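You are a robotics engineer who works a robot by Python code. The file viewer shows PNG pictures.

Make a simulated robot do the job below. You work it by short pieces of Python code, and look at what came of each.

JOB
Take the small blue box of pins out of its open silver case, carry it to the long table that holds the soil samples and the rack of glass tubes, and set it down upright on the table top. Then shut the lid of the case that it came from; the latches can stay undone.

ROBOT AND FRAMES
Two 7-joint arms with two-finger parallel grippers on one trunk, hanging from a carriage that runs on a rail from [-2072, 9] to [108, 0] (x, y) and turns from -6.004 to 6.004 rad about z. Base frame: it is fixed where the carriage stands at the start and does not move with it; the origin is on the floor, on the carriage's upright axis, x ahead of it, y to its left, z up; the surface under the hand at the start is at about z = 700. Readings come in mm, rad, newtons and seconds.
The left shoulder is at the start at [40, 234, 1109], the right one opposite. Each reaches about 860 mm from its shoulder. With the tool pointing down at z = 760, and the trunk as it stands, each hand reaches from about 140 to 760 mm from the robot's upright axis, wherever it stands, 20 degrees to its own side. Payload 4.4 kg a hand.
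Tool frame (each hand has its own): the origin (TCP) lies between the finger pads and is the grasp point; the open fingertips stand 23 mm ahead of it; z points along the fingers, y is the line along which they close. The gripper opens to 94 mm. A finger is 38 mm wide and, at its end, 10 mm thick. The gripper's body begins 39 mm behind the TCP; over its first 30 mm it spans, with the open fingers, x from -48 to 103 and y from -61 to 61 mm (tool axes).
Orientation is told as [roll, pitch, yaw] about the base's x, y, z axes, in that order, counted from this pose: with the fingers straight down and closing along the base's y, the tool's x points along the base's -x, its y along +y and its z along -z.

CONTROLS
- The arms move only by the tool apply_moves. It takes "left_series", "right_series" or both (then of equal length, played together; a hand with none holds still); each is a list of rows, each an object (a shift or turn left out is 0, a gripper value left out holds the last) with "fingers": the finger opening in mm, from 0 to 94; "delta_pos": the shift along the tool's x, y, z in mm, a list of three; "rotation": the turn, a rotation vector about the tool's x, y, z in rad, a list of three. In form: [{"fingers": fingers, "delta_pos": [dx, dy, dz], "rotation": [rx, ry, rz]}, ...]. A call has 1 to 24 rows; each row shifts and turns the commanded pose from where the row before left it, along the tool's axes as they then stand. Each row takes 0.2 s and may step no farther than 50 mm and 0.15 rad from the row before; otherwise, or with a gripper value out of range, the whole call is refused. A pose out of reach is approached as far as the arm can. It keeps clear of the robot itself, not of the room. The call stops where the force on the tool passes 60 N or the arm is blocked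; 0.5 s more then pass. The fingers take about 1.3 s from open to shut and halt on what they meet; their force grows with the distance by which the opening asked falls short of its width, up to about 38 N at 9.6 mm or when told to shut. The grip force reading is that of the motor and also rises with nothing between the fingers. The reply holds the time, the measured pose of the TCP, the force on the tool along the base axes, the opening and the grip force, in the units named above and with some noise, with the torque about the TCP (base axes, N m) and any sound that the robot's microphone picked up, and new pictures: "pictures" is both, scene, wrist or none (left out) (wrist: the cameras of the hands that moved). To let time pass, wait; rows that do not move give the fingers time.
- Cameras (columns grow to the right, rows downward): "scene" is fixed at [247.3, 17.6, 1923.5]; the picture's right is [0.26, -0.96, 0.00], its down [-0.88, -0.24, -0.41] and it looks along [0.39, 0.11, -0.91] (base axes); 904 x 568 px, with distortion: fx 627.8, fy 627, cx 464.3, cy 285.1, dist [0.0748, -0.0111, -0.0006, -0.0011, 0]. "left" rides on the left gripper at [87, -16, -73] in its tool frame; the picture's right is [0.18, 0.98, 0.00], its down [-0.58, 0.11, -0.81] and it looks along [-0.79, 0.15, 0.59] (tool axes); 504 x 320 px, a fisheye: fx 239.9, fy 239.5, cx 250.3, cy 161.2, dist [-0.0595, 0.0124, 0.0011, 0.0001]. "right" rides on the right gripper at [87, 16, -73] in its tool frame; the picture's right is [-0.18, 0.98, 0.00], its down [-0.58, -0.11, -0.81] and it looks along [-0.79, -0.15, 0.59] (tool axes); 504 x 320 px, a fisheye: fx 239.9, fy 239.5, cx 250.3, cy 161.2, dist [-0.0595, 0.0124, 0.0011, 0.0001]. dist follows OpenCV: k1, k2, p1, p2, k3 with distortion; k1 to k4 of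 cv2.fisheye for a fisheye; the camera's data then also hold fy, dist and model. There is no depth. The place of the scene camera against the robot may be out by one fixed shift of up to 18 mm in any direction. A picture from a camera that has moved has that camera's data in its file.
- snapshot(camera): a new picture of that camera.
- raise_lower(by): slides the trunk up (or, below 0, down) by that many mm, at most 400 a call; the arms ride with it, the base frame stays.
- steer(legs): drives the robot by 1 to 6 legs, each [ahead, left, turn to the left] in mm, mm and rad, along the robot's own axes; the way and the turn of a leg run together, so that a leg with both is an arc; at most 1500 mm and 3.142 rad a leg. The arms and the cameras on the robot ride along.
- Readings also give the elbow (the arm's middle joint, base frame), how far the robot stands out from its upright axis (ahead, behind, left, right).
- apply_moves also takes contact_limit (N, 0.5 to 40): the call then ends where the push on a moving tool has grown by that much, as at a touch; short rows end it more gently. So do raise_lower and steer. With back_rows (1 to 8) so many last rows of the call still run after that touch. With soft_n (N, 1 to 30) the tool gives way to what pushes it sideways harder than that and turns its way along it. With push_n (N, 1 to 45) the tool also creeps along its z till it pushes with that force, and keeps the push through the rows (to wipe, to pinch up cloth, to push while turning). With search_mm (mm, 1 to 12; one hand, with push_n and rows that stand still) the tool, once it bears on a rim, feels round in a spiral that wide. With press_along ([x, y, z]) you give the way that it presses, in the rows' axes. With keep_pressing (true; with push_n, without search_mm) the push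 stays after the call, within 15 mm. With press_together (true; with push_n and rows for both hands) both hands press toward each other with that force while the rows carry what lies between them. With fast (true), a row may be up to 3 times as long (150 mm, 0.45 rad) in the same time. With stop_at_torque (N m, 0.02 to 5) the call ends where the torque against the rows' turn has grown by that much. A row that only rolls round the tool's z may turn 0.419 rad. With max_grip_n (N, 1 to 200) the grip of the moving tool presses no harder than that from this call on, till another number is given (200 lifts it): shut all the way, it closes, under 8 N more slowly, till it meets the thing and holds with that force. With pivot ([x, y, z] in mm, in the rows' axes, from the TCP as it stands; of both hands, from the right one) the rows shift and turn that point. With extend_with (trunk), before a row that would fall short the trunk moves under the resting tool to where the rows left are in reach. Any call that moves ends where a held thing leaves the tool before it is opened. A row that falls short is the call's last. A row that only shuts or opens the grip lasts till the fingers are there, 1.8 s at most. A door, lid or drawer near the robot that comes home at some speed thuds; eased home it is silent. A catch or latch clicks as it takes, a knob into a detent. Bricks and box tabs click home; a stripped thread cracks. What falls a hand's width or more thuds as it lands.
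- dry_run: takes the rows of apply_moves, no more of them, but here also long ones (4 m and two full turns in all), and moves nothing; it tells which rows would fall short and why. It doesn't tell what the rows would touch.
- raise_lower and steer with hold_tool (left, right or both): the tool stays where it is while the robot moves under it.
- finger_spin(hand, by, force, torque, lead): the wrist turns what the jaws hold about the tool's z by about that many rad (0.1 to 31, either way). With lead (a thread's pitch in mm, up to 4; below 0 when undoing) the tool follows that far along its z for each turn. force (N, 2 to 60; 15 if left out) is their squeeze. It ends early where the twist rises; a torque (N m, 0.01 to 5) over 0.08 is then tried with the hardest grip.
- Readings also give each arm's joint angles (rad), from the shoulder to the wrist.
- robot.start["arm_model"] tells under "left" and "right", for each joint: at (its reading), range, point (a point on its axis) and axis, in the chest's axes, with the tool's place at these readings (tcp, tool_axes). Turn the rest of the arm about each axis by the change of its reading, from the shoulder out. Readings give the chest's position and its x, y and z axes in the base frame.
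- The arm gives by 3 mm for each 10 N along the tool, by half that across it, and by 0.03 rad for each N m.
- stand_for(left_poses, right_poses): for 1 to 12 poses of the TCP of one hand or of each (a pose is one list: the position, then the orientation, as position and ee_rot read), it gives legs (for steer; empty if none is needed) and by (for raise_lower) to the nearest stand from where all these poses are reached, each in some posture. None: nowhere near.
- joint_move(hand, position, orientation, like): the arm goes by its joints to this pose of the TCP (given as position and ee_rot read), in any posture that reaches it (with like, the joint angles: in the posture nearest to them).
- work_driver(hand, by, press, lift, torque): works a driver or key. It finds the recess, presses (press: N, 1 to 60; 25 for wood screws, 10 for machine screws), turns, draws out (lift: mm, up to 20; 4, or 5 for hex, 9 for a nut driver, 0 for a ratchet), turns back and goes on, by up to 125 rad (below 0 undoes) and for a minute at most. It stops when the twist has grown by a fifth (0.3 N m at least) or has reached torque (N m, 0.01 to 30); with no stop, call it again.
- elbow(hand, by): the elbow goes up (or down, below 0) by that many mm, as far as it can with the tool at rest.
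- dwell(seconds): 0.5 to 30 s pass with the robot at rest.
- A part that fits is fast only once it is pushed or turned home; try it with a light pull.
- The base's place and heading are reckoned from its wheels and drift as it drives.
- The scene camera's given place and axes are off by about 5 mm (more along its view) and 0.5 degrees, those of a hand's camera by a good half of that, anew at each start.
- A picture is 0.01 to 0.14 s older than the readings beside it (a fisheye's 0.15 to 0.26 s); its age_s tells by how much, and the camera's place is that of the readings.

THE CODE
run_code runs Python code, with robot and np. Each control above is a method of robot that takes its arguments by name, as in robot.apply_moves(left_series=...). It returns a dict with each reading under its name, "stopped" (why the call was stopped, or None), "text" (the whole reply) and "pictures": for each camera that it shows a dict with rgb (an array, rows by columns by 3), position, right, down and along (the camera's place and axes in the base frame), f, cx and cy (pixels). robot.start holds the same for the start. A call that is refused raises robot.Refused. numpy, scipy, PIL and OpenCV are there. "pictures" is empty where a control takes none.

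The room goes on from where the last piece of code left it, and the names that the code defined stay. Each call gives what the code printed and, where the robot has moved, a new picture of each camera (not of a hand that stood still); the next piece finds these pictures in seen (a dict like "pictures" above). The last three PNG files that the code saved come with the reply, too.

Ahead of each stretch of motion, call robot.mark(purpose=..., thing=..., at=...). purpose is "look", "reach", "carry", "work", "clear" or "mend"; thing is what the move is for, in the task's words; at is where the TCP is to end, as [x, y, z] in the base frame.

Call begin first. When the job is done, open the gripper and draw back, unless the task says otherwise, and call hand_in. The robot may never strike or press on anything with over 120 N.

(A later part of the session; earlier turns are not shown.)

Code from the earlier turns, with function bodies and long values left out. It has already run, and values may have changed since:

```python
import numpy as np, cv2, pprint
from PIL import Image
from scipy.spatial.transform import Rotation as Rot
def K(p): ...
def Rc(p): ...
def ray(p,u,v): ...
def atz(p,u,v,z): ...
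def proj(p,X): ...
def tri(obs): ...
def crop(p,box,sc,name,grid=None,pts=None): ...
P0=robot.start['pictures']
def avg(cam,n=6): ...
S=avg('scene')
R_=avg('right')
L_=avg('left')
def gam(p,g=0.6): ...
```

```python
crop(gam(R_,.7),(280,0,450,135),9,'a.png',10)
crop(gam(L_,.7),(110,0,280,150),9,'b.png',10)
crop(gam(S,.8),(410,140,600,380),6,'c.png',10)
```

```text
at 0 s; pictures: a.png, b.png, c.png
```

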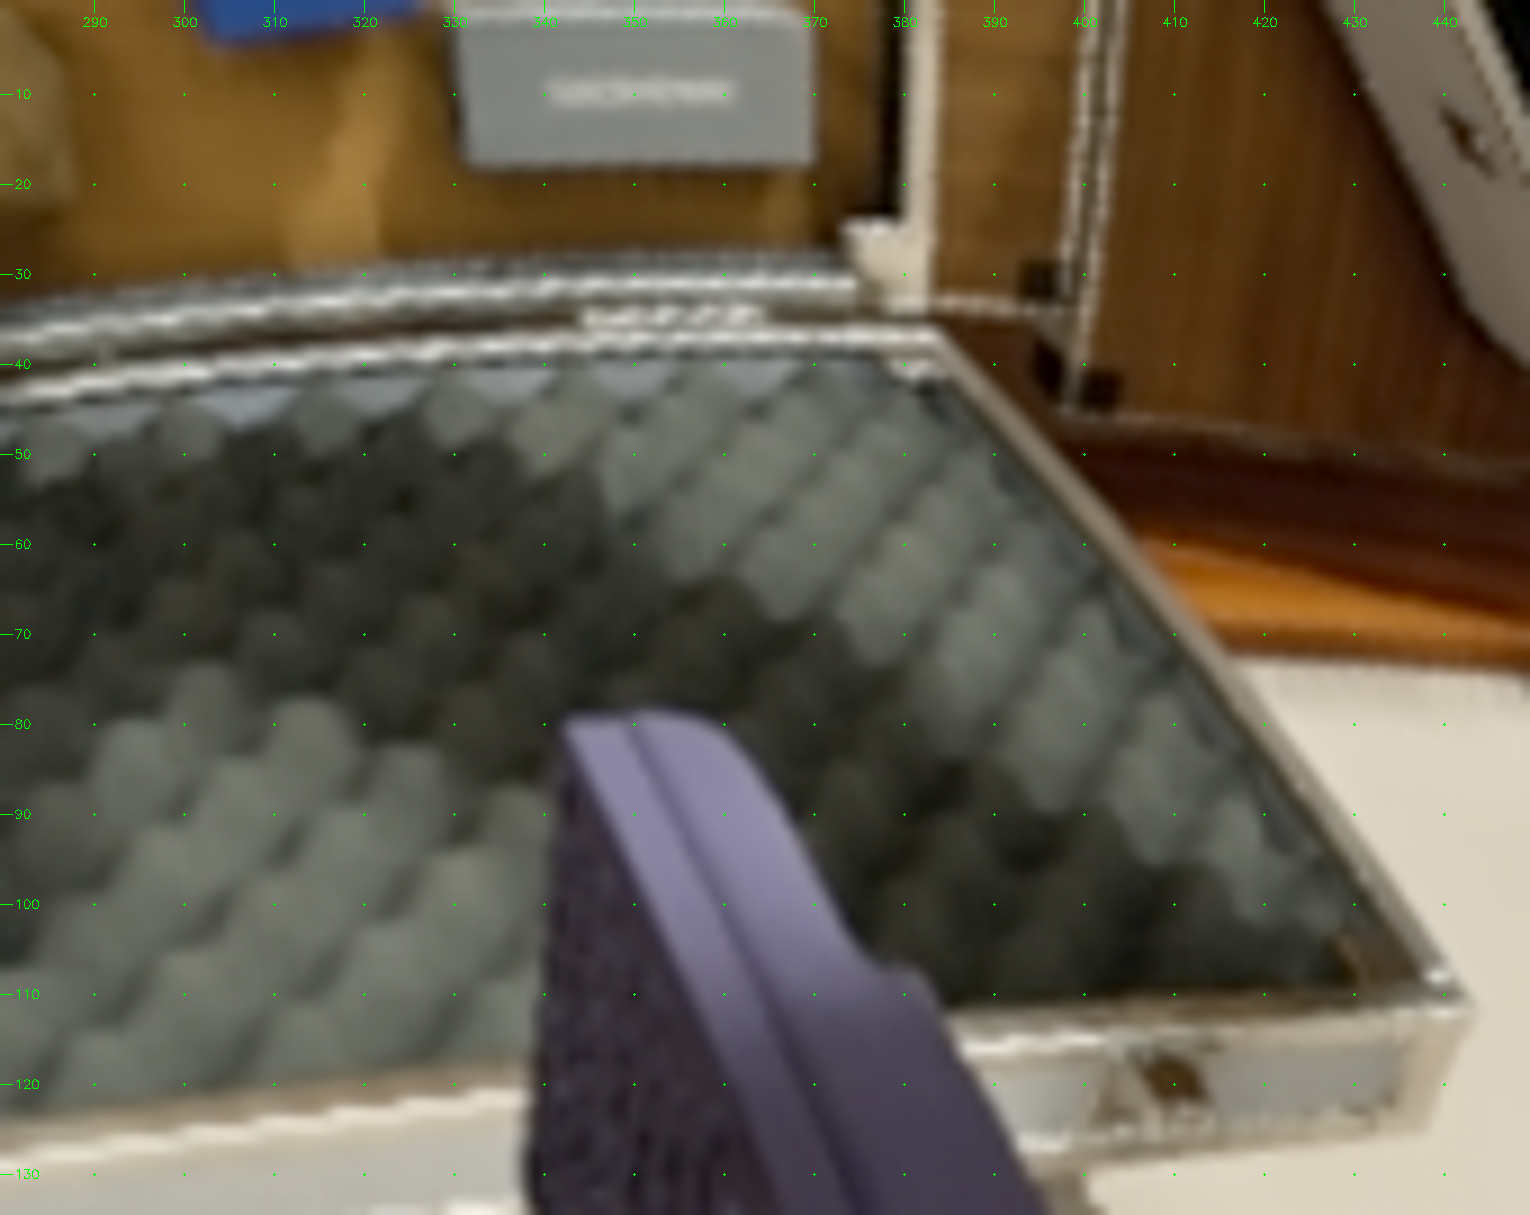

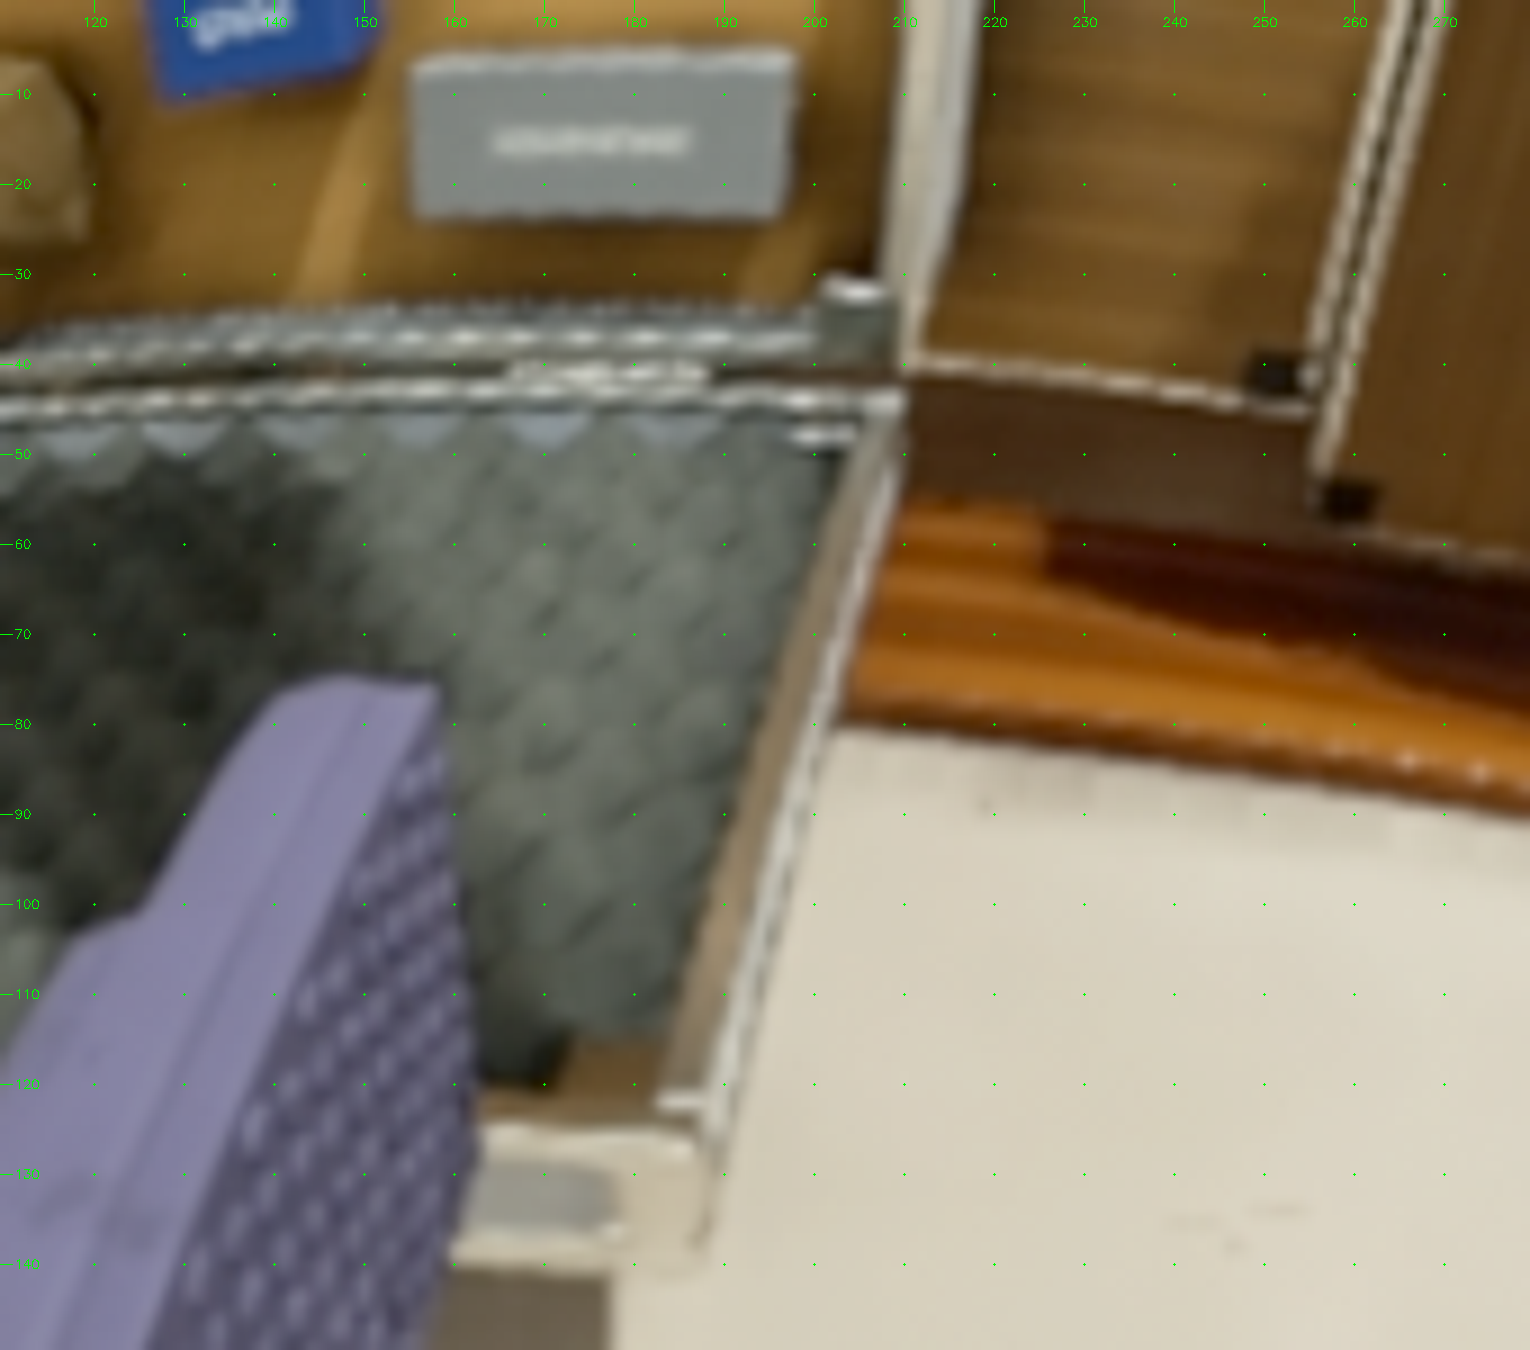

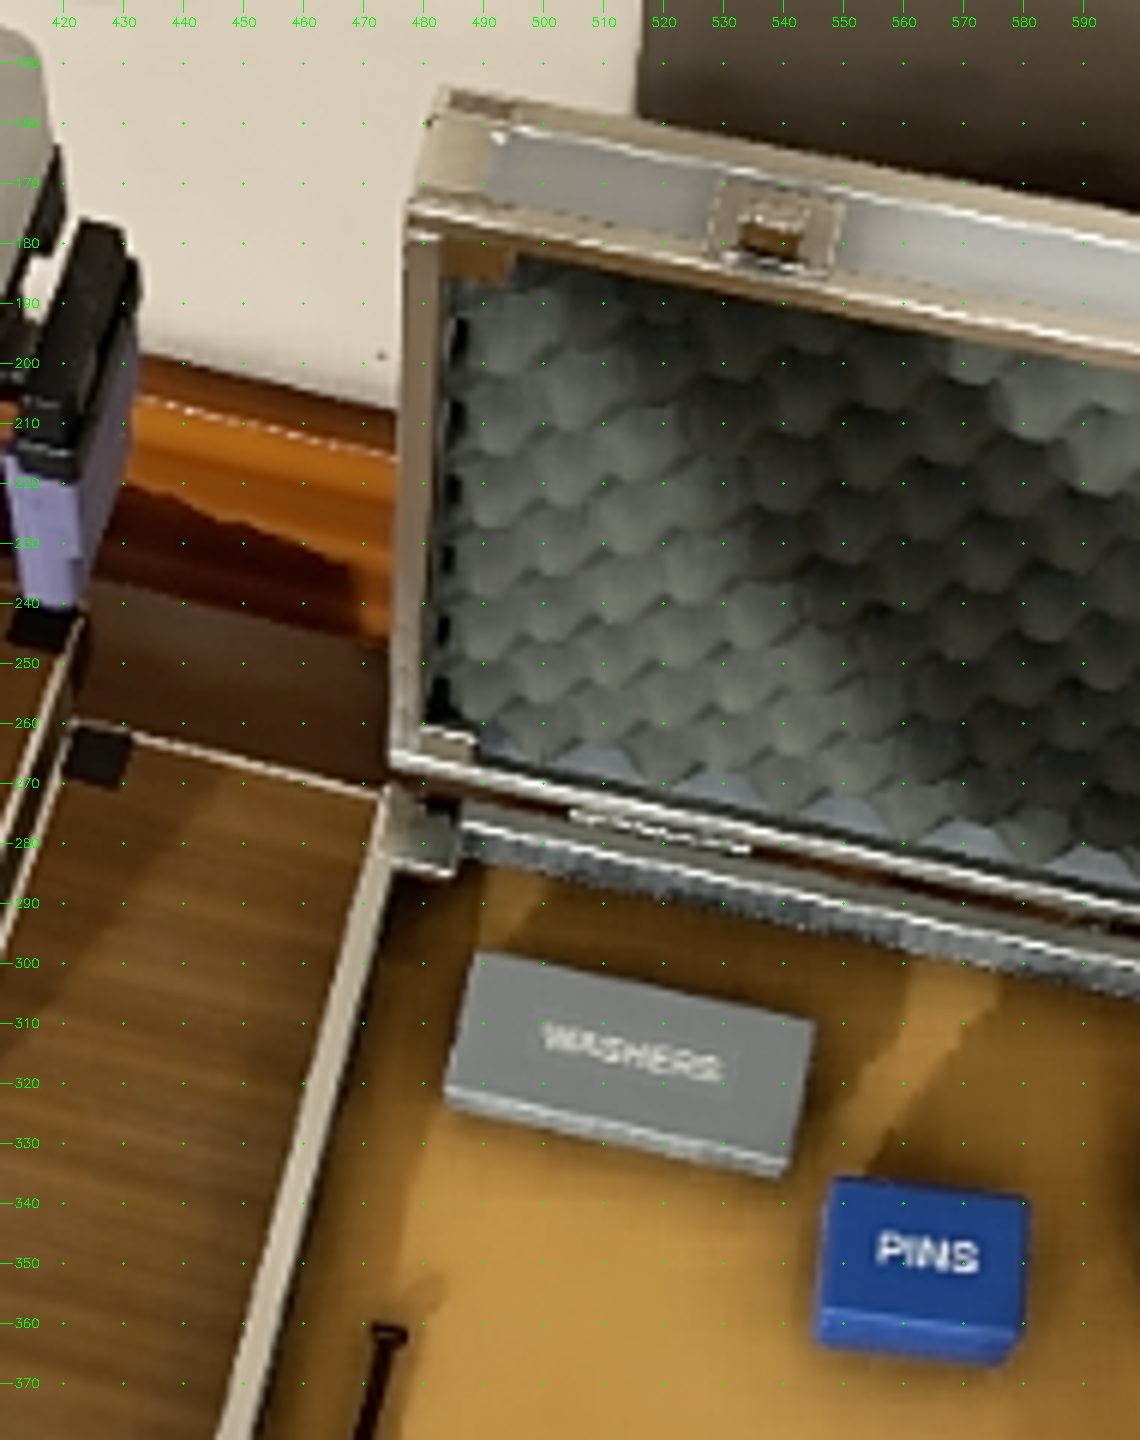

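```python
from scipy.optimize import least_squares
S['cam']='scene';R_['cam']='right';L_['cam']='left'
OBS={
'lidTLi':[(S,477.2,175.5),(R_,443,110.5),(L_,189.5,125)],
'lidTLo':[(S,483.3,154.3),(R_,438,124.5),(L_,187.5,141)],
'latchL':[(S,538,178.5),(R_,410,119.3)],
'latchR':[(S,729,212),(R_,258,137.5),(L_,36,126)],
'hingeL':[(S,519.5,278),(R_,354.5,34.7),(L_,177,40.8)],
'lidBL':[(S,474.5,266.5),(R_,384,36.2),(L_,210,43.5)],
'wBL':[(S,489,297.8),(R_,370.2,17.8),(L_,196.6,23.7)],
'wBR':[(S,545.3,309.7),(R_,331.2,18.3),(L_,155.5,24)],
'wFL':[(S,483.6,321),(R_,369.8,1),(L_,198,6)],
'wFR':[(S,540.7,333),(R_,329.5,1.2),(L_,155.2,7.2)],
'wT':[(S,514.8,314.7),(R_,351,9.7),(L_,175.3,15.2)],
'pBR':[(S,581.2,338.8),(R_,302.5,5),(L_,127.3,11.7)],
'pBL':[(S,548.3,335.3),(R_,324.5,1.3),(L_,149,7)],
'pT':[(S,564,348.3),(L_,136.7,2)],
'tab':[(S,426,265.5),(R_,395,30.8),(L_,251,41.5)],
'wallspot':[(S,473,198.8),(L_,219,89)],
}
CAL={c:np.zeros(6) for c in('scene','right','left')}
def corr(p,cal=None):
    c=(cal or CAL)[p['cam']]; q=dict(p); R=Rc(p)
    q['position']=p['position']+R@c[:3]; R2=R@Rot.from_rotvec(c[3:]).as_matrix()
    q['right'],q['down'],q['along']=R2.T; return q
def bundle(OBS,extra=None):
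    names=list(OBS); X0=np.array([tri(OBS[n])[0] for n in names])
    def f(x):
        cal={c:x[6*i:6*i+6] for i,c in enumerate(('scene','right','left'))}
        X=x[18:].reshape(-1,3); r=[];cache={}
        for n,Xi in zip(names,X):
            for p,u,v in OBS[n]:
                if id(p) not in cache: cache[id(p)]=corr(p,cal)
                r+=list((proj(cache[id(p)],Xi)[0]-[u,v])/0.5)
        r+=list(x[0:3]/10)+list(x[3:6]/0.006)+list(x[6:9]/2)+list(x[9:12]/0.004)+list(x[12:15]/2)+list(x[15:18]/0.004)
        if extra: r+=extra(dict(zip(names,X)),cal)
        return np.array(r)
    sol=least_squares(f,np.r_[np.zeros(18),X0.ravel()],x_scale='jac',loss='soft_l1')
    x=sol.x
    for i,c in enumerate(('scene','right','left')): CAL[c]=x[6*i:6*i+6]
    print('cost',sol.cost,{c:v.round(4) for c,v in CAL.items()})
    return dict(zip(names,x[18:].reshape(-1,3)))
np.set_printoptions(suppress=True,precision=3,linewidth=160)
PT=bundle(OBS,lambda X,c:[(X['tab'][2]-700)/5])
for n,X in PT.items(): print(n,X.round(1))
Sc=corr(S); zt=PT['pBR'][2]
cs=np.array([atz(Sc,*q,zt) for q in [(548.3,335.3),(581.2,338.8),(580,362),(546,357.5)]]);print(cs.round(1),cs.mean(0))
print('yaw',np.degrees(np.arctan2(cs[1,0]-cs[0,0],cs[0,1]-cs[1,1])),np.degrees(np.arctan2(cs[2,0]-cs[3,0],cs[3,1]-cs[2,1])))
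for h in(20,25,30,35,40): print(h,proj(Sc,cs[2:]-[0,0,h]).round(1).tolist())

R0=np.diag([-1.,1,-1])
def Rof(rpy): return Rot.from_euler('xyz',rpy).as_matrix()@R0
def rpy_of(R): return Rot.from_matrix(R@R0.T).as_euler('xyz')
ST=dict(robot.start)
def pose(h,st=None):
    st=st or ST; return np.array(st[h+'_position'],float),Rof(st[h+'_ee_rot'])
def rows_from(p,R,poses,fing=None):
    rows=[]
    for i,(q,Q) in enumerate(poses):
        r={'delta_pos':(R.T@(np.array(q)-p)).round(3).tolist(),'rotation':Rot.from_matrix(R.T@Q).as_rotvec().round(5).tolist()}
        if fing is not None:
            g=fing[i] if hasattr(fing,'__len__') else fing
            if g is not None: r['fingers']=float(g)
        rows.append(r);p,R=np.array(q,float),Q
    return rows
def ease(n):
    t=np.linspace(0,1,n+1)[1:]; return t*t*(3-2*t)
def bez(ctrl,s):
    c=np.array(ctrl,float); T=np.linspace(0,1,400); from math import comb
    n=len(c)-1; B=sum(comb(n,i)*((1-T)**(n-i)*T**i)[:,None]*c[i] for i in range(n+1))
    L=np.r_[0,np.cumsum(np.linalg.norm(np.diff(B,axis=0),axis=1))]
    if L[-1]<1e-6: return np.repeat(c[:1],len(s),0)
    return np.stack([np.interp(np.array(s)*L[-1],L,B[:,k]) for k in range(3)],1)
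def plan(h,q,Q=None,n=12,via=(),fing=None,frm=None):
    p,R=frm or pose(h); Q=R if Q is None else Q; s=ease(n)
    P=bez([p,*via,q],s); rv=Rot.from_matrix(R.T@Q).as_rotvec()
    return rows_from(p,R,[(P[i],R@Rot.from_rotvec(rv*s[i]).as_matrix()) for i in range(n)],fing)
def upd(r,show=True):
    ST.update({k:v for k,v in r.items() if k!='pictures'})
    if show: print(r['text'])
    return r
for h,yaw in(('right',0.155),('right',0.155+np.pi/2),('left',0.155-np.pi/2)):
    print(h,yaw,robot.dry_run(**{h+'_series':plan(h,[655,-62,822],Rof([0,0,yaw]),22)})['text'])
```

```text
cost 11.979688774508784 {'scene': array([-4.715, -5.065,  2.64 ,  0.007,  0.003,  0.   ]), 'right': array([-0.617, -0.088, -0.531, -0.   , -0.   , -0.003]), 'left': array([ 0.194, -0.004,  0.594,  0.001,  0.003,  0.004])}
lidTLi [ 782.7  145.7 1126.6]
lidTLo [ 817.5  144.3 1132.6]
latchL [ 792.    54.8 1139. ]
latchR [ 809.4 -222.1 1133.9]
hingeL [777.1  52.4 823.2]
lidBL [775.3 142.3 829.6]
wBL [724.6 100.2 816.6]
wBR [729.6 -10.6 814.7]
wFL [675.2  98.6 814.6]
wFR [680.6 -12.3 813.6]
wT [702.8  43.6 817.2]
pBR [683.3 -85.6 830.8]
pBL [677.9 -26.9 819.8]
pT [657.2 -58.4 829.8]
tab [811.4 257.9 700.8]
wallspot [916.2 182.5 840.7]
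[[673.6 -25.4 830.8]
 [682.9 -85.  830.8]
 [638.6 -91.1 830.8]
 [630.7 -30.2 830.8]] [656.444 -57.926 830.839]
yaw 8.842185629479934 7.429323352935907
20 [[578.1, 365.3], [544.7, 360.9]]
25 [[577.7, 366.1], [544.3, 361.7]]
30 [[577.2, 366.9], [544.0, 362.5]]
35 [[576.8, 367.7], [543.7, 363.3]]
40 [[576.3, 368.5], [543.4, 364.1]]
right 0.155 every row is in reach
right 1.7257963267948966 right hand would fall short: row 10, 11, 12, 13, 14, 15, 16, 17, 18, 19, 20, 21 (row 10: joint 7 at its end (1 is at the shoulder); short by 12.0 mm and 0.035 rad; another posture of the arm reaches the last pose; with extend_with the robot looks for a place from which the rows are in reach)
left -1.4157963267948965 every row is in reach
at 0 s; pictures: scene
```

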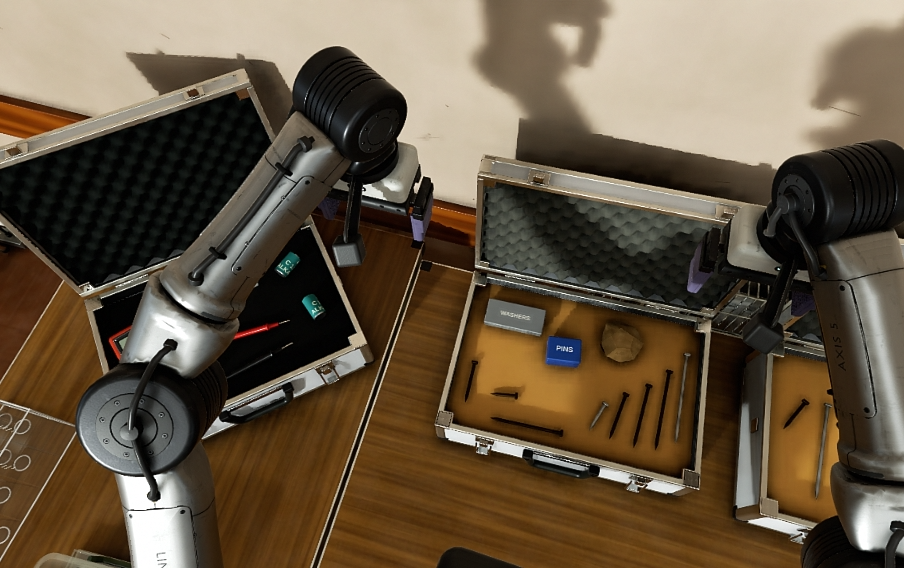

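```python
robot.mark(purpose='reach',thing='small blue box of pins',at=[657,-58,828])
rows=plan('right',[657,-58,885],Rof([0,0,0.145]),16,via=[[650,-65,1100]],fing=78)
r=upd(robot.apply_moves(right_series=rows))
R1=avg('right',4);R1['cam']='right'
crop(gam(R1,.8),(100,0,420,200),5,'a.png',10,pts=proj(corr(R1),cs))
```

```text
time: 3.5
left_position: [583.9, 212.7, 1327.4]
left_ee_rot: [-0.001, 0.001, 0.0]
left_force: [-0.8, 0.2, -0.3]
left_ft_torque: [-0.03, -0.01, 0.02]
left_gripper_width: 93.7
left_gripper_force: 0.1
left_joint angles: [2.272, 0.349, -1.813, 0.846, 2.07, -2.011, 0.529]
left_elbow: [321.1, 334.6, 1335.9]
right_position: [658.7, -57.7, 883.5]
right_ee_rot: [-0.003, -0.001, 0.146]
right_force: [-0.4, 0.1, -0.8]
right_ft_torque: [0.03, -0.05, 0.04]
right_gripper_width: 78.2
right_gripper_force: 0.1
right_joint angles: [1.649, 0.145, -1.97, 0.988, -1.288, 1.297, -2.499]
right_elbow: [413.3, -260.9, 1127.5]
right joints allow a turn about the tool's z of: [5.585, -0.524]
trunk travel left (down, up): [-246.0, 524.0]
robot x, y, heading: [0.6, 0.8, 0.0]
stands out: [713.0, 94.0, 410.0, 343.0]
chest position: [0.5, -0.8, 1109.3]
chest axes: [[1.0, 0.0, -0.0001], [0.0, 1.0, 0.0], [0.0001, 0.0, 1.0]]
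at 4 s; pictures: scene, right, a.png
```

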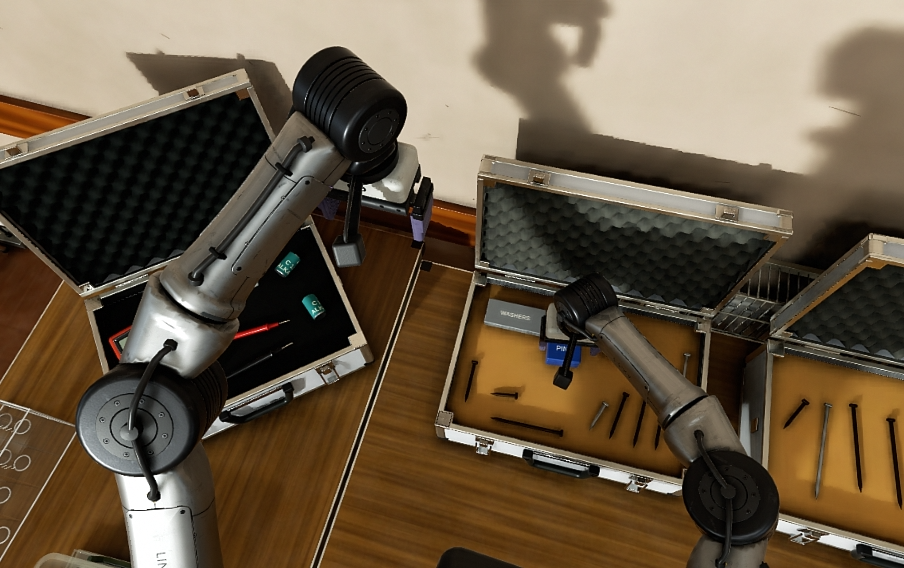

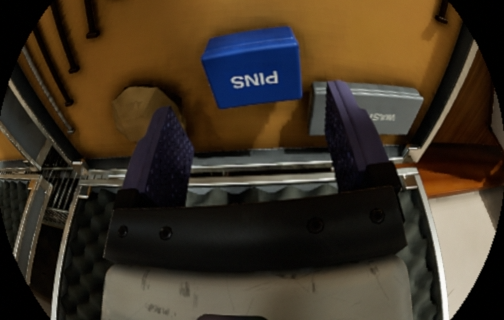

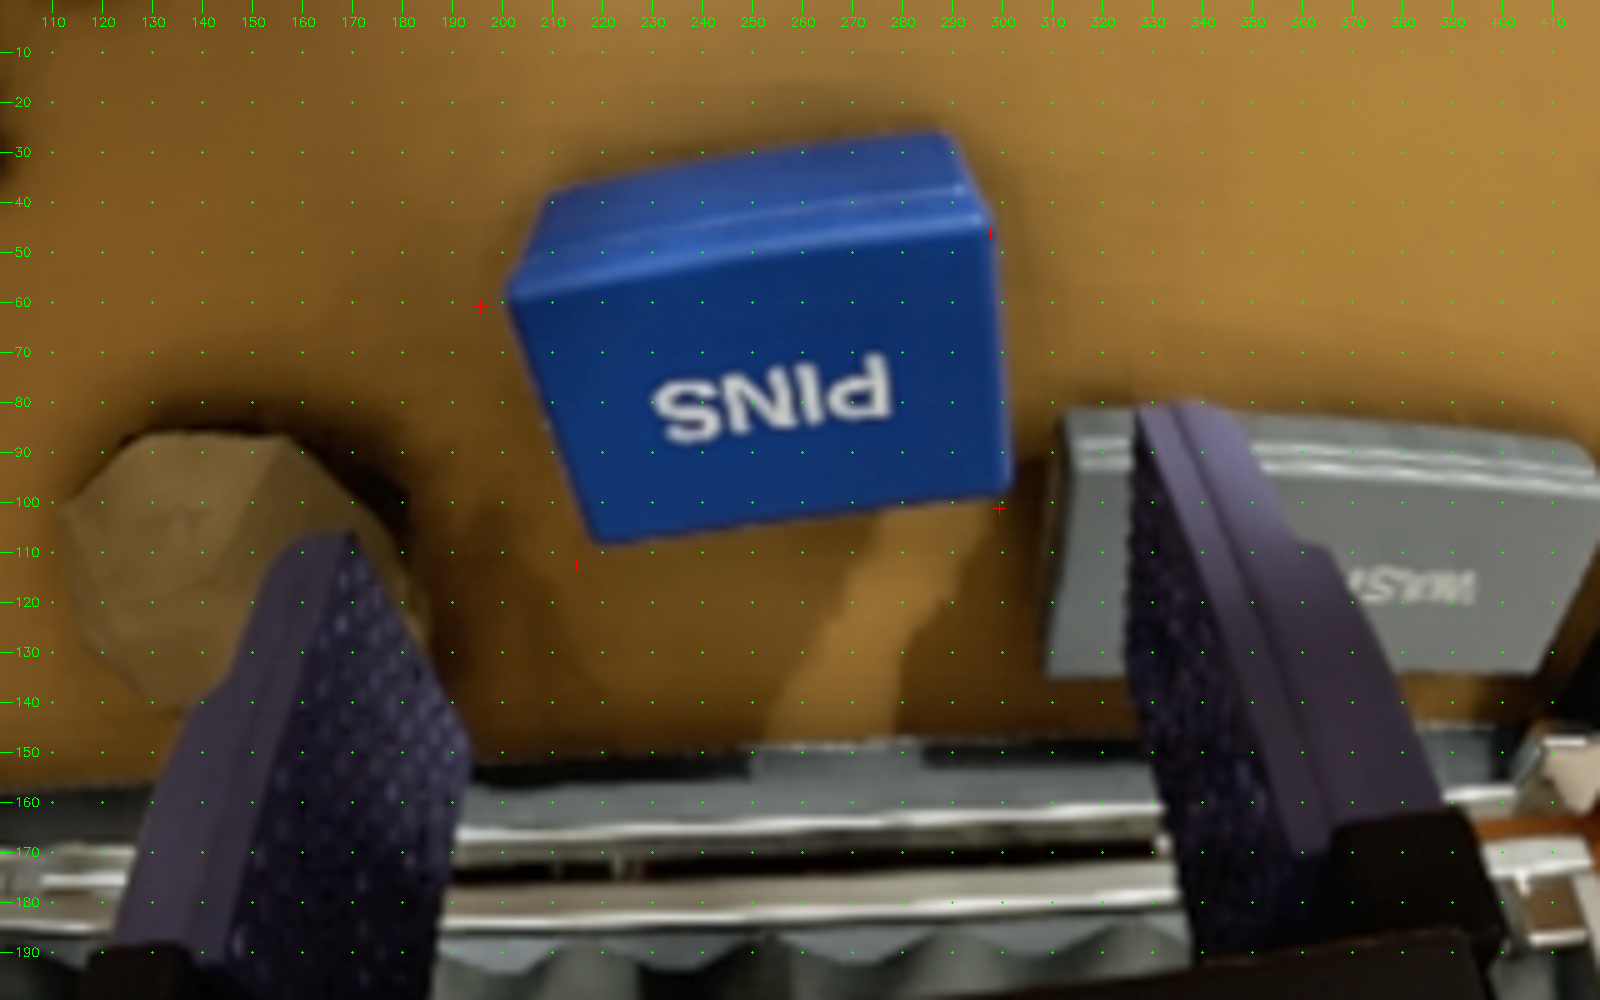

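```python
S1=avg('scene',4);S1['cam']='scene'
OBS['pBR'].append((R1,218,109)); OBS['pBL']=[(S,548.3,335.3),(R1,302.3,97.5)]
OBS['pFR']=[(S,580,362),(R1,200.3,59)]; OBS['pFL']=[(S,546,357.5),(R1,298.3,43.5)]
OBS['pT'].append((R1,254.5,79.5)); OBS['wBR'].append((R1,308.5,134.5))
OBS['pFRb']=[(S,577,367.5),(R1,209,38)]; OBS['pFLb']=[(S,544.7,363.5),(R1,289,25.5)]
PT=bundle(OBS,lambda X,c:[(X['tab'][2]-700)/5])
for n,X in PT.items(): print(n,X.round(1))
crop(gam(R1,.8),(40,120,250,230),7,'a.png',10)
crop(gam(R1,.8),(250,110,460,220),7,'b.png',10)
crop(gam(S1,.8),(640,170,904,400),6,'c.png',10)
```

```text
cost 12.627962769769402 {'scene': array([-4.104, -5.156,  0.03 ,  0.007,  0.001,  0.002]), 'right': array([-1.771, -0.294, -0.775, -0.   ,  0.002, -0.001]), 'left': array([0.946, 0.359, 0.585, 0.001, 0.005, 0.007])}
lidTLi [ 783.7  147.6 1125.5]
lidTLo [ 818.7  146.1 1131.5]
latchL [ 793.3   56.2 1137.6]
latchR [ 811.1 -222.3 1130.9]
hingeL [778.6  54.8 819.1]
lidBL [776.8 145.1 826. ]
wBL [725.8 102.9 812.6]
wBR [731.   -8.2 809.4]
wFL [676.1 101.3 810.5]
wFR [681.5 -10.3 809.1]
wT [703.9  45.9 812.9]
pBR [684.8 -84.3 824.4]
pBL [675.  -23.  824.5]
pT [657.8 -56.7 826.6]
tab [812.2 261.4 698.5]
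wallspot [918.5 185.6 837.1]
pFR [638.5 -89.3 828.6]
pFL [633.8 -28.6 819.4]
pFRb [639.3 -89.2 793.4]
pFLb [633.2 -30.2 787.3]
at 4 s; pictures: a.png, b.png, c.png
```

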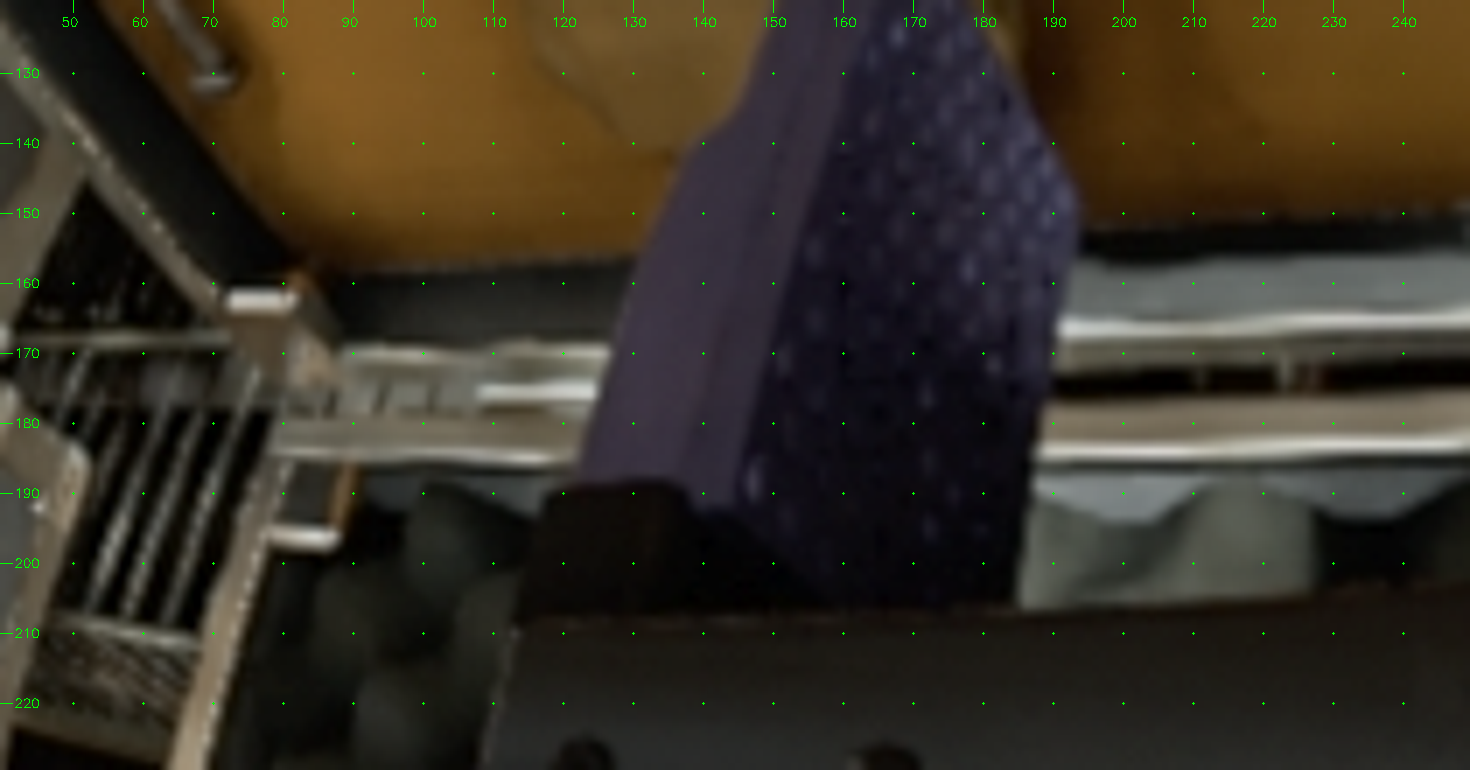

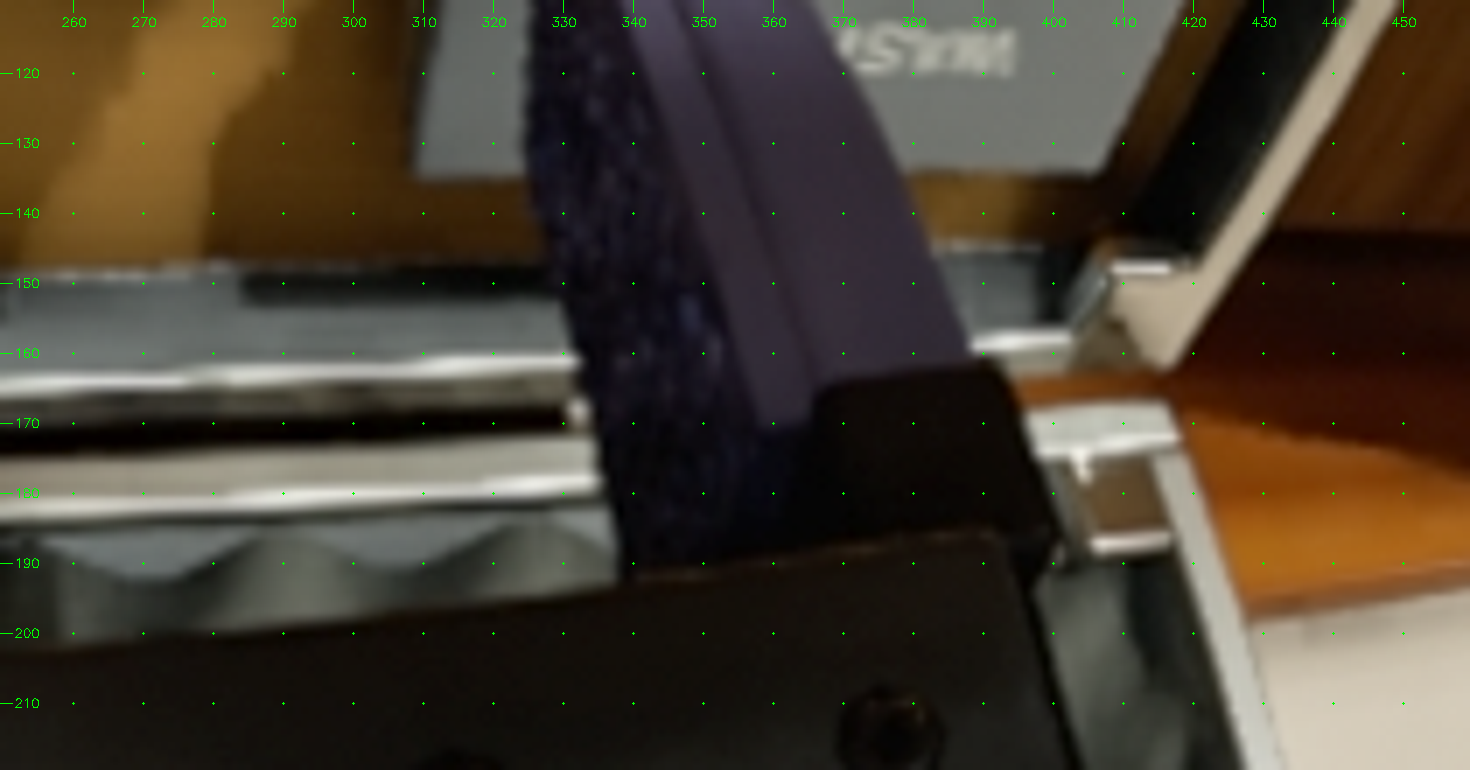

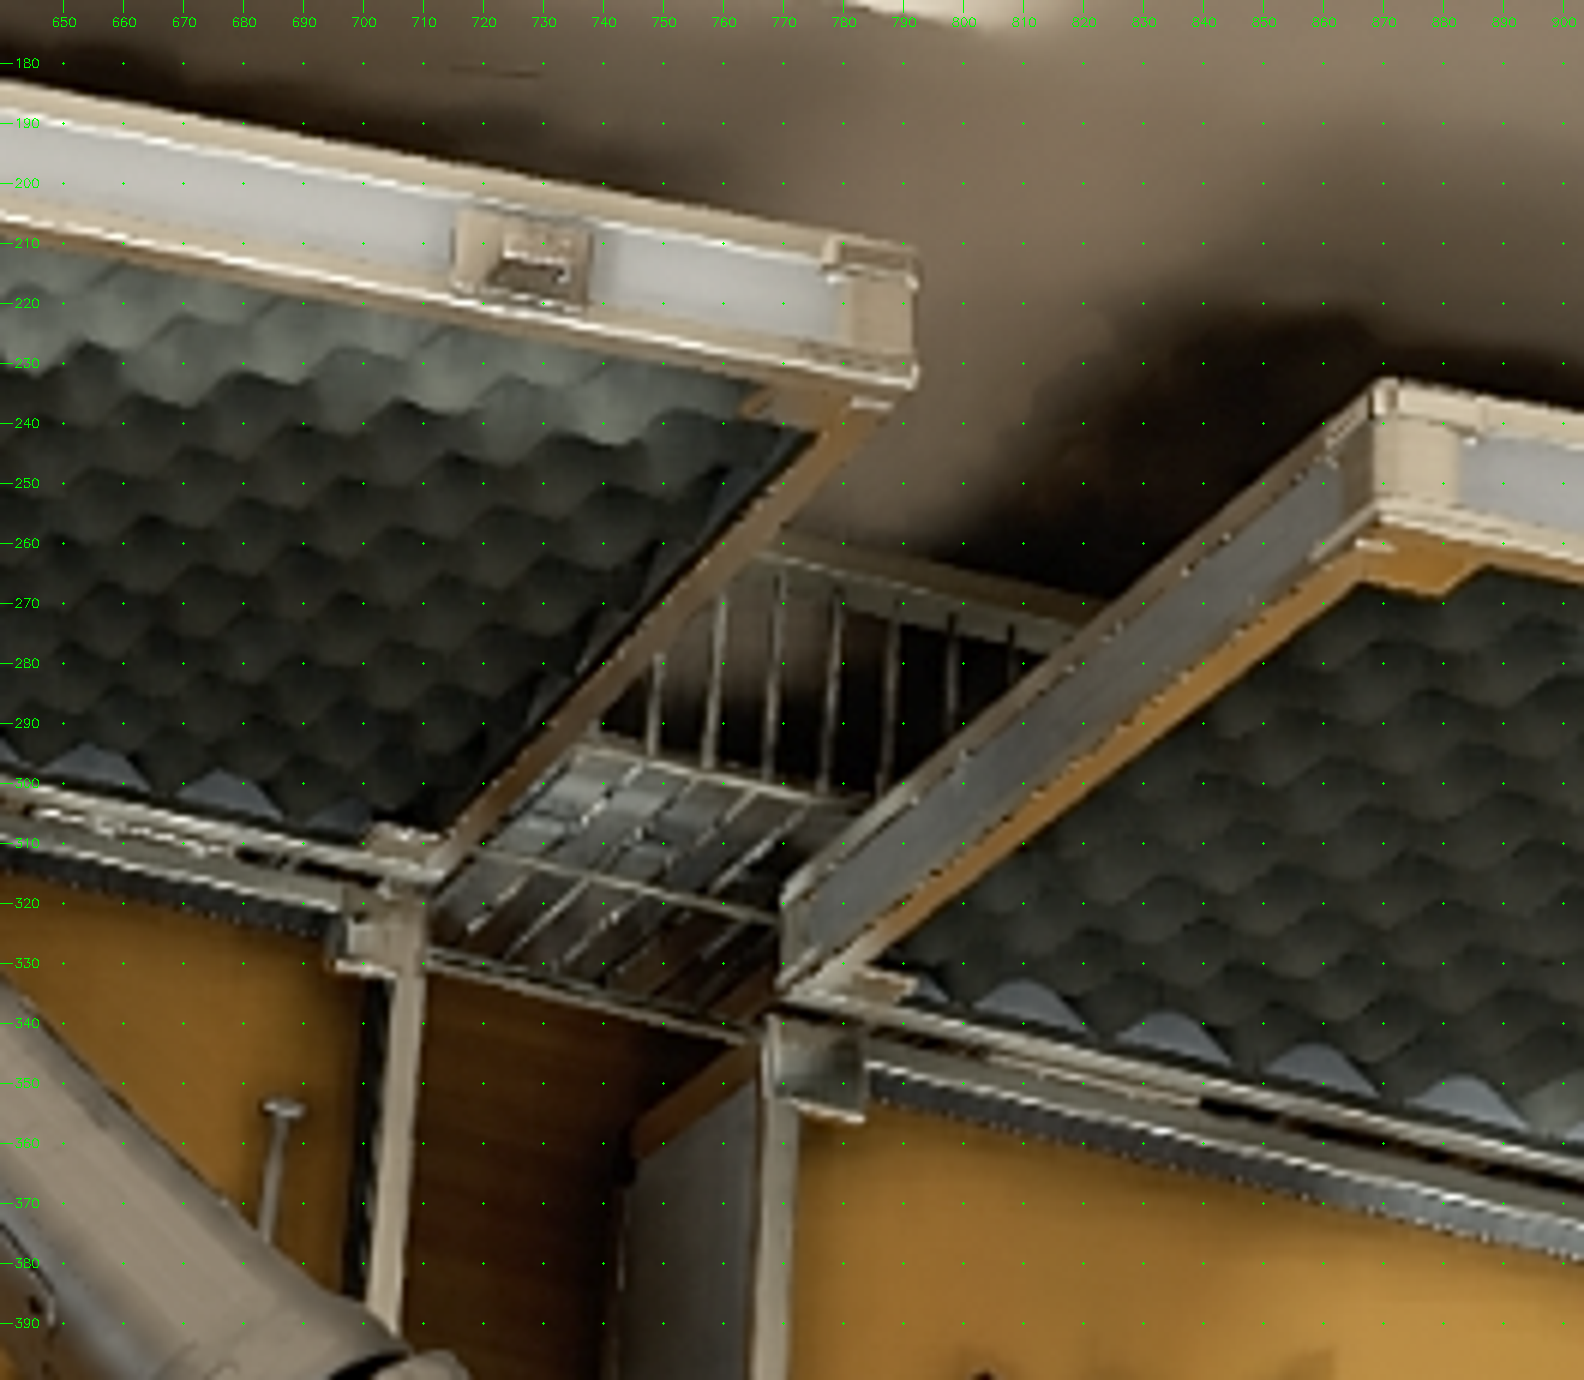

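```python
Rc1=corr(R1)
cs=np.array([atz(Rc1,*q,825) for q in [(302.3,97.5),(218,109),(200.3,59),(298.3,44.5)]]);print(cs.round(1),cs.mean(0))
yw=np.mean([np.arctan2(cs[1,0]-cs[0,0],cs[0,1]-cs[1,1]),np.arctan2(cs[2,0]-cs[3,0],cs[3,1]-cs[2,1]),np.arctan2(*(cs[0]-cs[3])[1::-1]),np.arctan2(*(cs[1]-cs[2])[1::-1])]);print(yw)
for h in(25,30,35,40): print(h,proj(Rc1,cs[2:]-[0,0,h]).round(1).tolist())
assert abs(yw-0.145)<0.05
robot.mark(purpose='reach',thing='small blue box of pins',at=[658,-56.5,822])
r=upd(robot.apply_moves(right_series=plan('right',[658,-56.5,822],Rof([0,0,yw]),6)),False)
print(r['stopped'],r['right_position'],r['right_force'])
if r['stopped'] is None and np.linalg.norm(r['right_force'])<4:
    r=upd(robot.apply_moves(right_series=[{'fingers':0}],max_grip_n=15))
```

```text
[[674.5 -23.1 825. ]
 [684.2 -84.2 825. ]
 [640.4 -90.2 825. ]
 [631.9 -29.6 825. ]] [657.747 -56.792 825.   ]
0.14603116454836254
25 [[206.4, 42.9], [292.4, 29.9]]
30 [[207.4, 40.1], [291.4, 27.5]]
35 [[208.5, 37.5], [290.4, 25.2]]
40 [[209.4, 35.1], [289.5, 23.0]]
None [658.3, -55.2, 823.6] [0.6, -0.4, 0.1]
time: 6.9
left_position: [584.0, 212.6, 1327.4]
left_ee_rot: [-0.001, 0.001, 0.0]
left_force: [0.2, 0.0, -0.5]
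left_mean force: [-0.06, -0.02, -0.1]
left_ft_torque: [-0.02, -0.02, 0.01]
left_gripper_width: 93.7
left_gripper_force: 0.1
left_joint angles: [2.272, 0.349, -1.813, 0.846, 2.07, -2.011, 0.529]
left_elbow: [321.1, 334.6, 1335.9]
right_position: [658.3, -55.4, 823.5]
right_ee_rot: [0.004, 0.0, 0.147]
right_force: [-0.6, -1.1, 0.0]
right_mean force: [-0.25, 0.04, 0.24]
right_ft_torque: [-0.04, -0.01, -0.02]
right_gripper_width: 60.3
right_gripper_force: 14.6
right_joint angles: [1.546, 0.119, -1.984, 0.923, -1.326, 1.223, -2.522]
right_elbow: [415.0, -248.4, 1086.2]
right joints allow a turn about the tool's z of: [5.585, -0.349]
trunk travel left (down, up): [-246.0, 524.0]
robot x, y, heading: [0.6, 0.8, 0.0]
stands out: [713.0, 94.0, 410.0, 334.0]
chest position: [0.6, -0.8, 1109.3]
chest axes: [[1.0, 0.0, 0.0], [0.0, 1.0, 0.0], [0.0, 0.0, 1.0]]
at 7 s; pictures: scene, right
```

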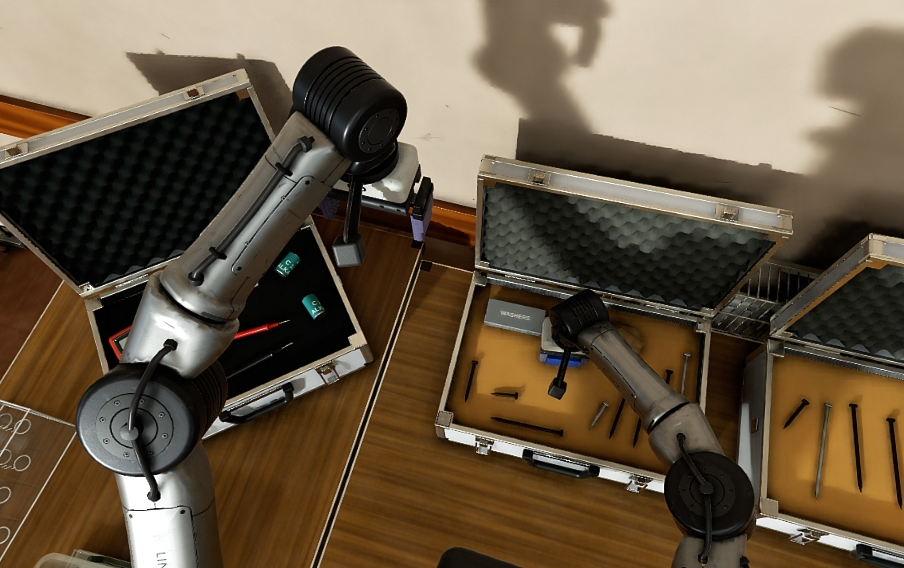

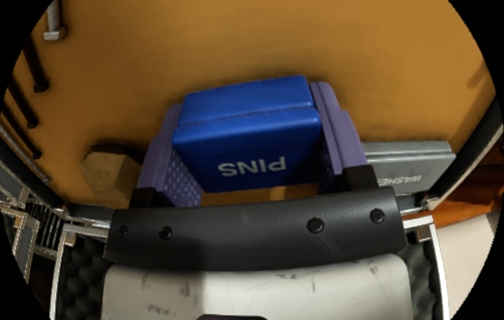

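```python
R2=avg('right',4);R2['cam']='right'
robot.mark(purpose='carry',thing='small blue box of pins',at=[520,-130,1130])
r=upd(robot.apply_moves(right_series=plan('right',[520,-130,1130],Rof([0,0,0.1]),12,via=[[655,-57,1020]])))
```

```text
time: 9.7
left_position: [583.9, 212.7, 1327.5]
left_ee_rot: [-0.001, 0.001, 0.0]
left_force: [0.5, 0.2, -0.3]
left_ft_torque: [-0.03, 0.02, -0.03]
left_gripper_width: 93.7
left_gripper_force: 0.1
left_joint angles: [2.272, 0.347, -1.813, 0.845, 2.07, -2.011, 0.529]
left_elbow: [322.5, 330.4, 1338.9]
right_position: [519.3, -130.4, 1129.6]
right_ee_rot: [0.002, -0.001, 0.104]
right_force: [-0.2, 0.2, 0.5]
right_ft_torque: [-0.01, -0.02, 0.0]
right_gripper_width: 60.2
right_gripper_force: 14.7
right_joint angles: [2.136, 0.529, -1.862, 1.648, -1.089, 1.55, -2.203]
right_elbow: [331.0, -396.5, 1281.6]
right joints allow a turn about the tool's z of: [5.585, -0.873]
trunk travel left (down, up): [-246.0, 524.0]
robot x, y, heading: [0.6, 0.8, 0.0]
stands out: [638.0, 94.0, 410.0, 474.0]
chest position: [0.6, -0.8, 1109.0]
chest axes: [[1.0, 0.0, 0.0], [0.0, 1.0, 0.0], [0.0, 0.0, 1.0]]
at 10 s; pictures: scene, right
```

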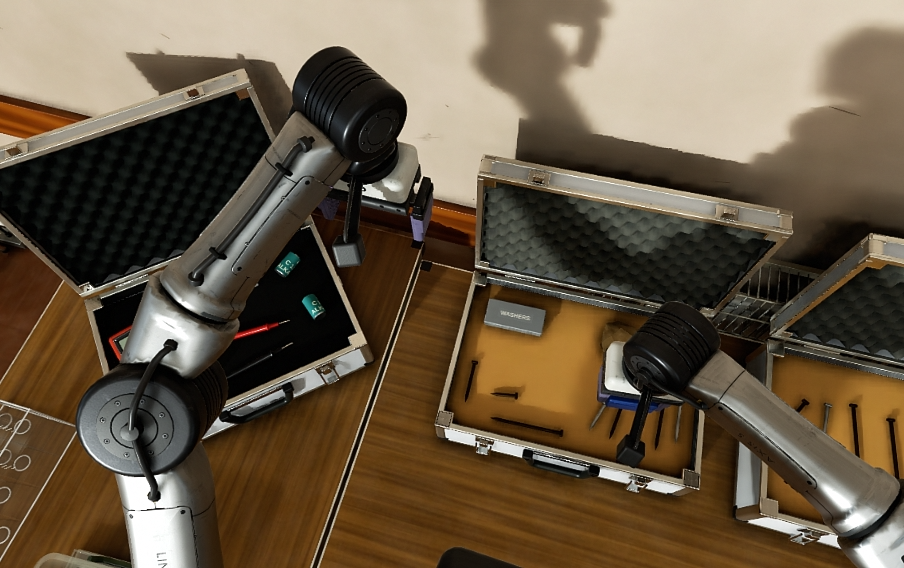

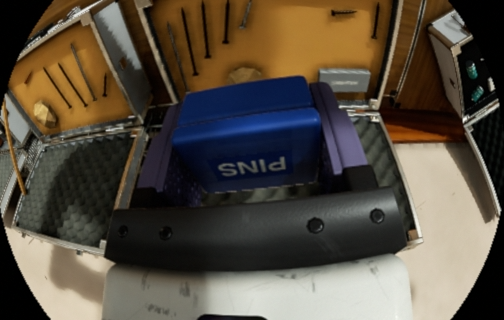

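```python
S2=avg('scene',4);S2['cam']='scene';R3=avg('right',4);R3['cam']='right'
robot.mark(purpose='carry',thing='small blue box of pins',at=[130,520,1130])
r=upd(robot.steer(legs=[[0,0,1.571]]))
print({a:b for a,b in r['pictures']['scene'].items() if a!='rgb'})
```

```text
time: 14.0
left_position: [-209.0, 584.3, 1328.8]
left_ee_rot: [0.0, 0.001, 1.567]
left_force: [-0.5, -0.1, 0.2]
left_ft_torque: [0.0, -0.02, 0.03]
left_gripper_width: 93.7
left_gripper_force: 0.0
left_joint angles: [2.272, 0.347, -1.813, 0.845, 2.07, -2.011, 0.529]
left_elbow: [-331.5, 322.7, 1336.8]
right_position: [131.9, 518.7, 1129.7]
right_ee_rot: [0.002, -0.001, 1.669]
right_force: [-0.2, 0.4, -0.6]
right_ft_torque: [-0.03, -0.03, -0.02]
right_gripper_width: 60.2
right_gripper_force: 14.6
right_joint angles: [2.136, 0.529, -1.862, 1.648, -1.089, 1.548, -2.203]
right_elbow: [398.3, 328.8, 1284.4]
trunk travel left (down, up): [-246.0, 524.0]
robot x, y, heading: [-1.8, 1.5, 1.57]
stands out: [638.0, 94.0, 410.0, 474.0]
chest position: [0.8, -0.8, 1109.0]
chest axes: [[0.0034, 1.0, 0.0], [-1.0, 0.0034, -0.0001], [-0.0001, 0.0, 1.0]]
{'position': array([ 247.3,   17.6, 1923.5]), 'right': array([ 0.263, -0.965,  0.   ]), 'down': array([-0.881, -0.24 , -0.407]), 'along': array([ 0.393,  0.107, -0.913]), 'f': 627.8, 'cx': 464.3, 'cy': 285.1, 'fy': 627.0, 'dist': array([ 0.075, -0.011, -0.001, -0.001,  0.   ]), 'model': 'radial', 'age_s': 0.087}
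at 14 s; pictures: scene, right, left
```

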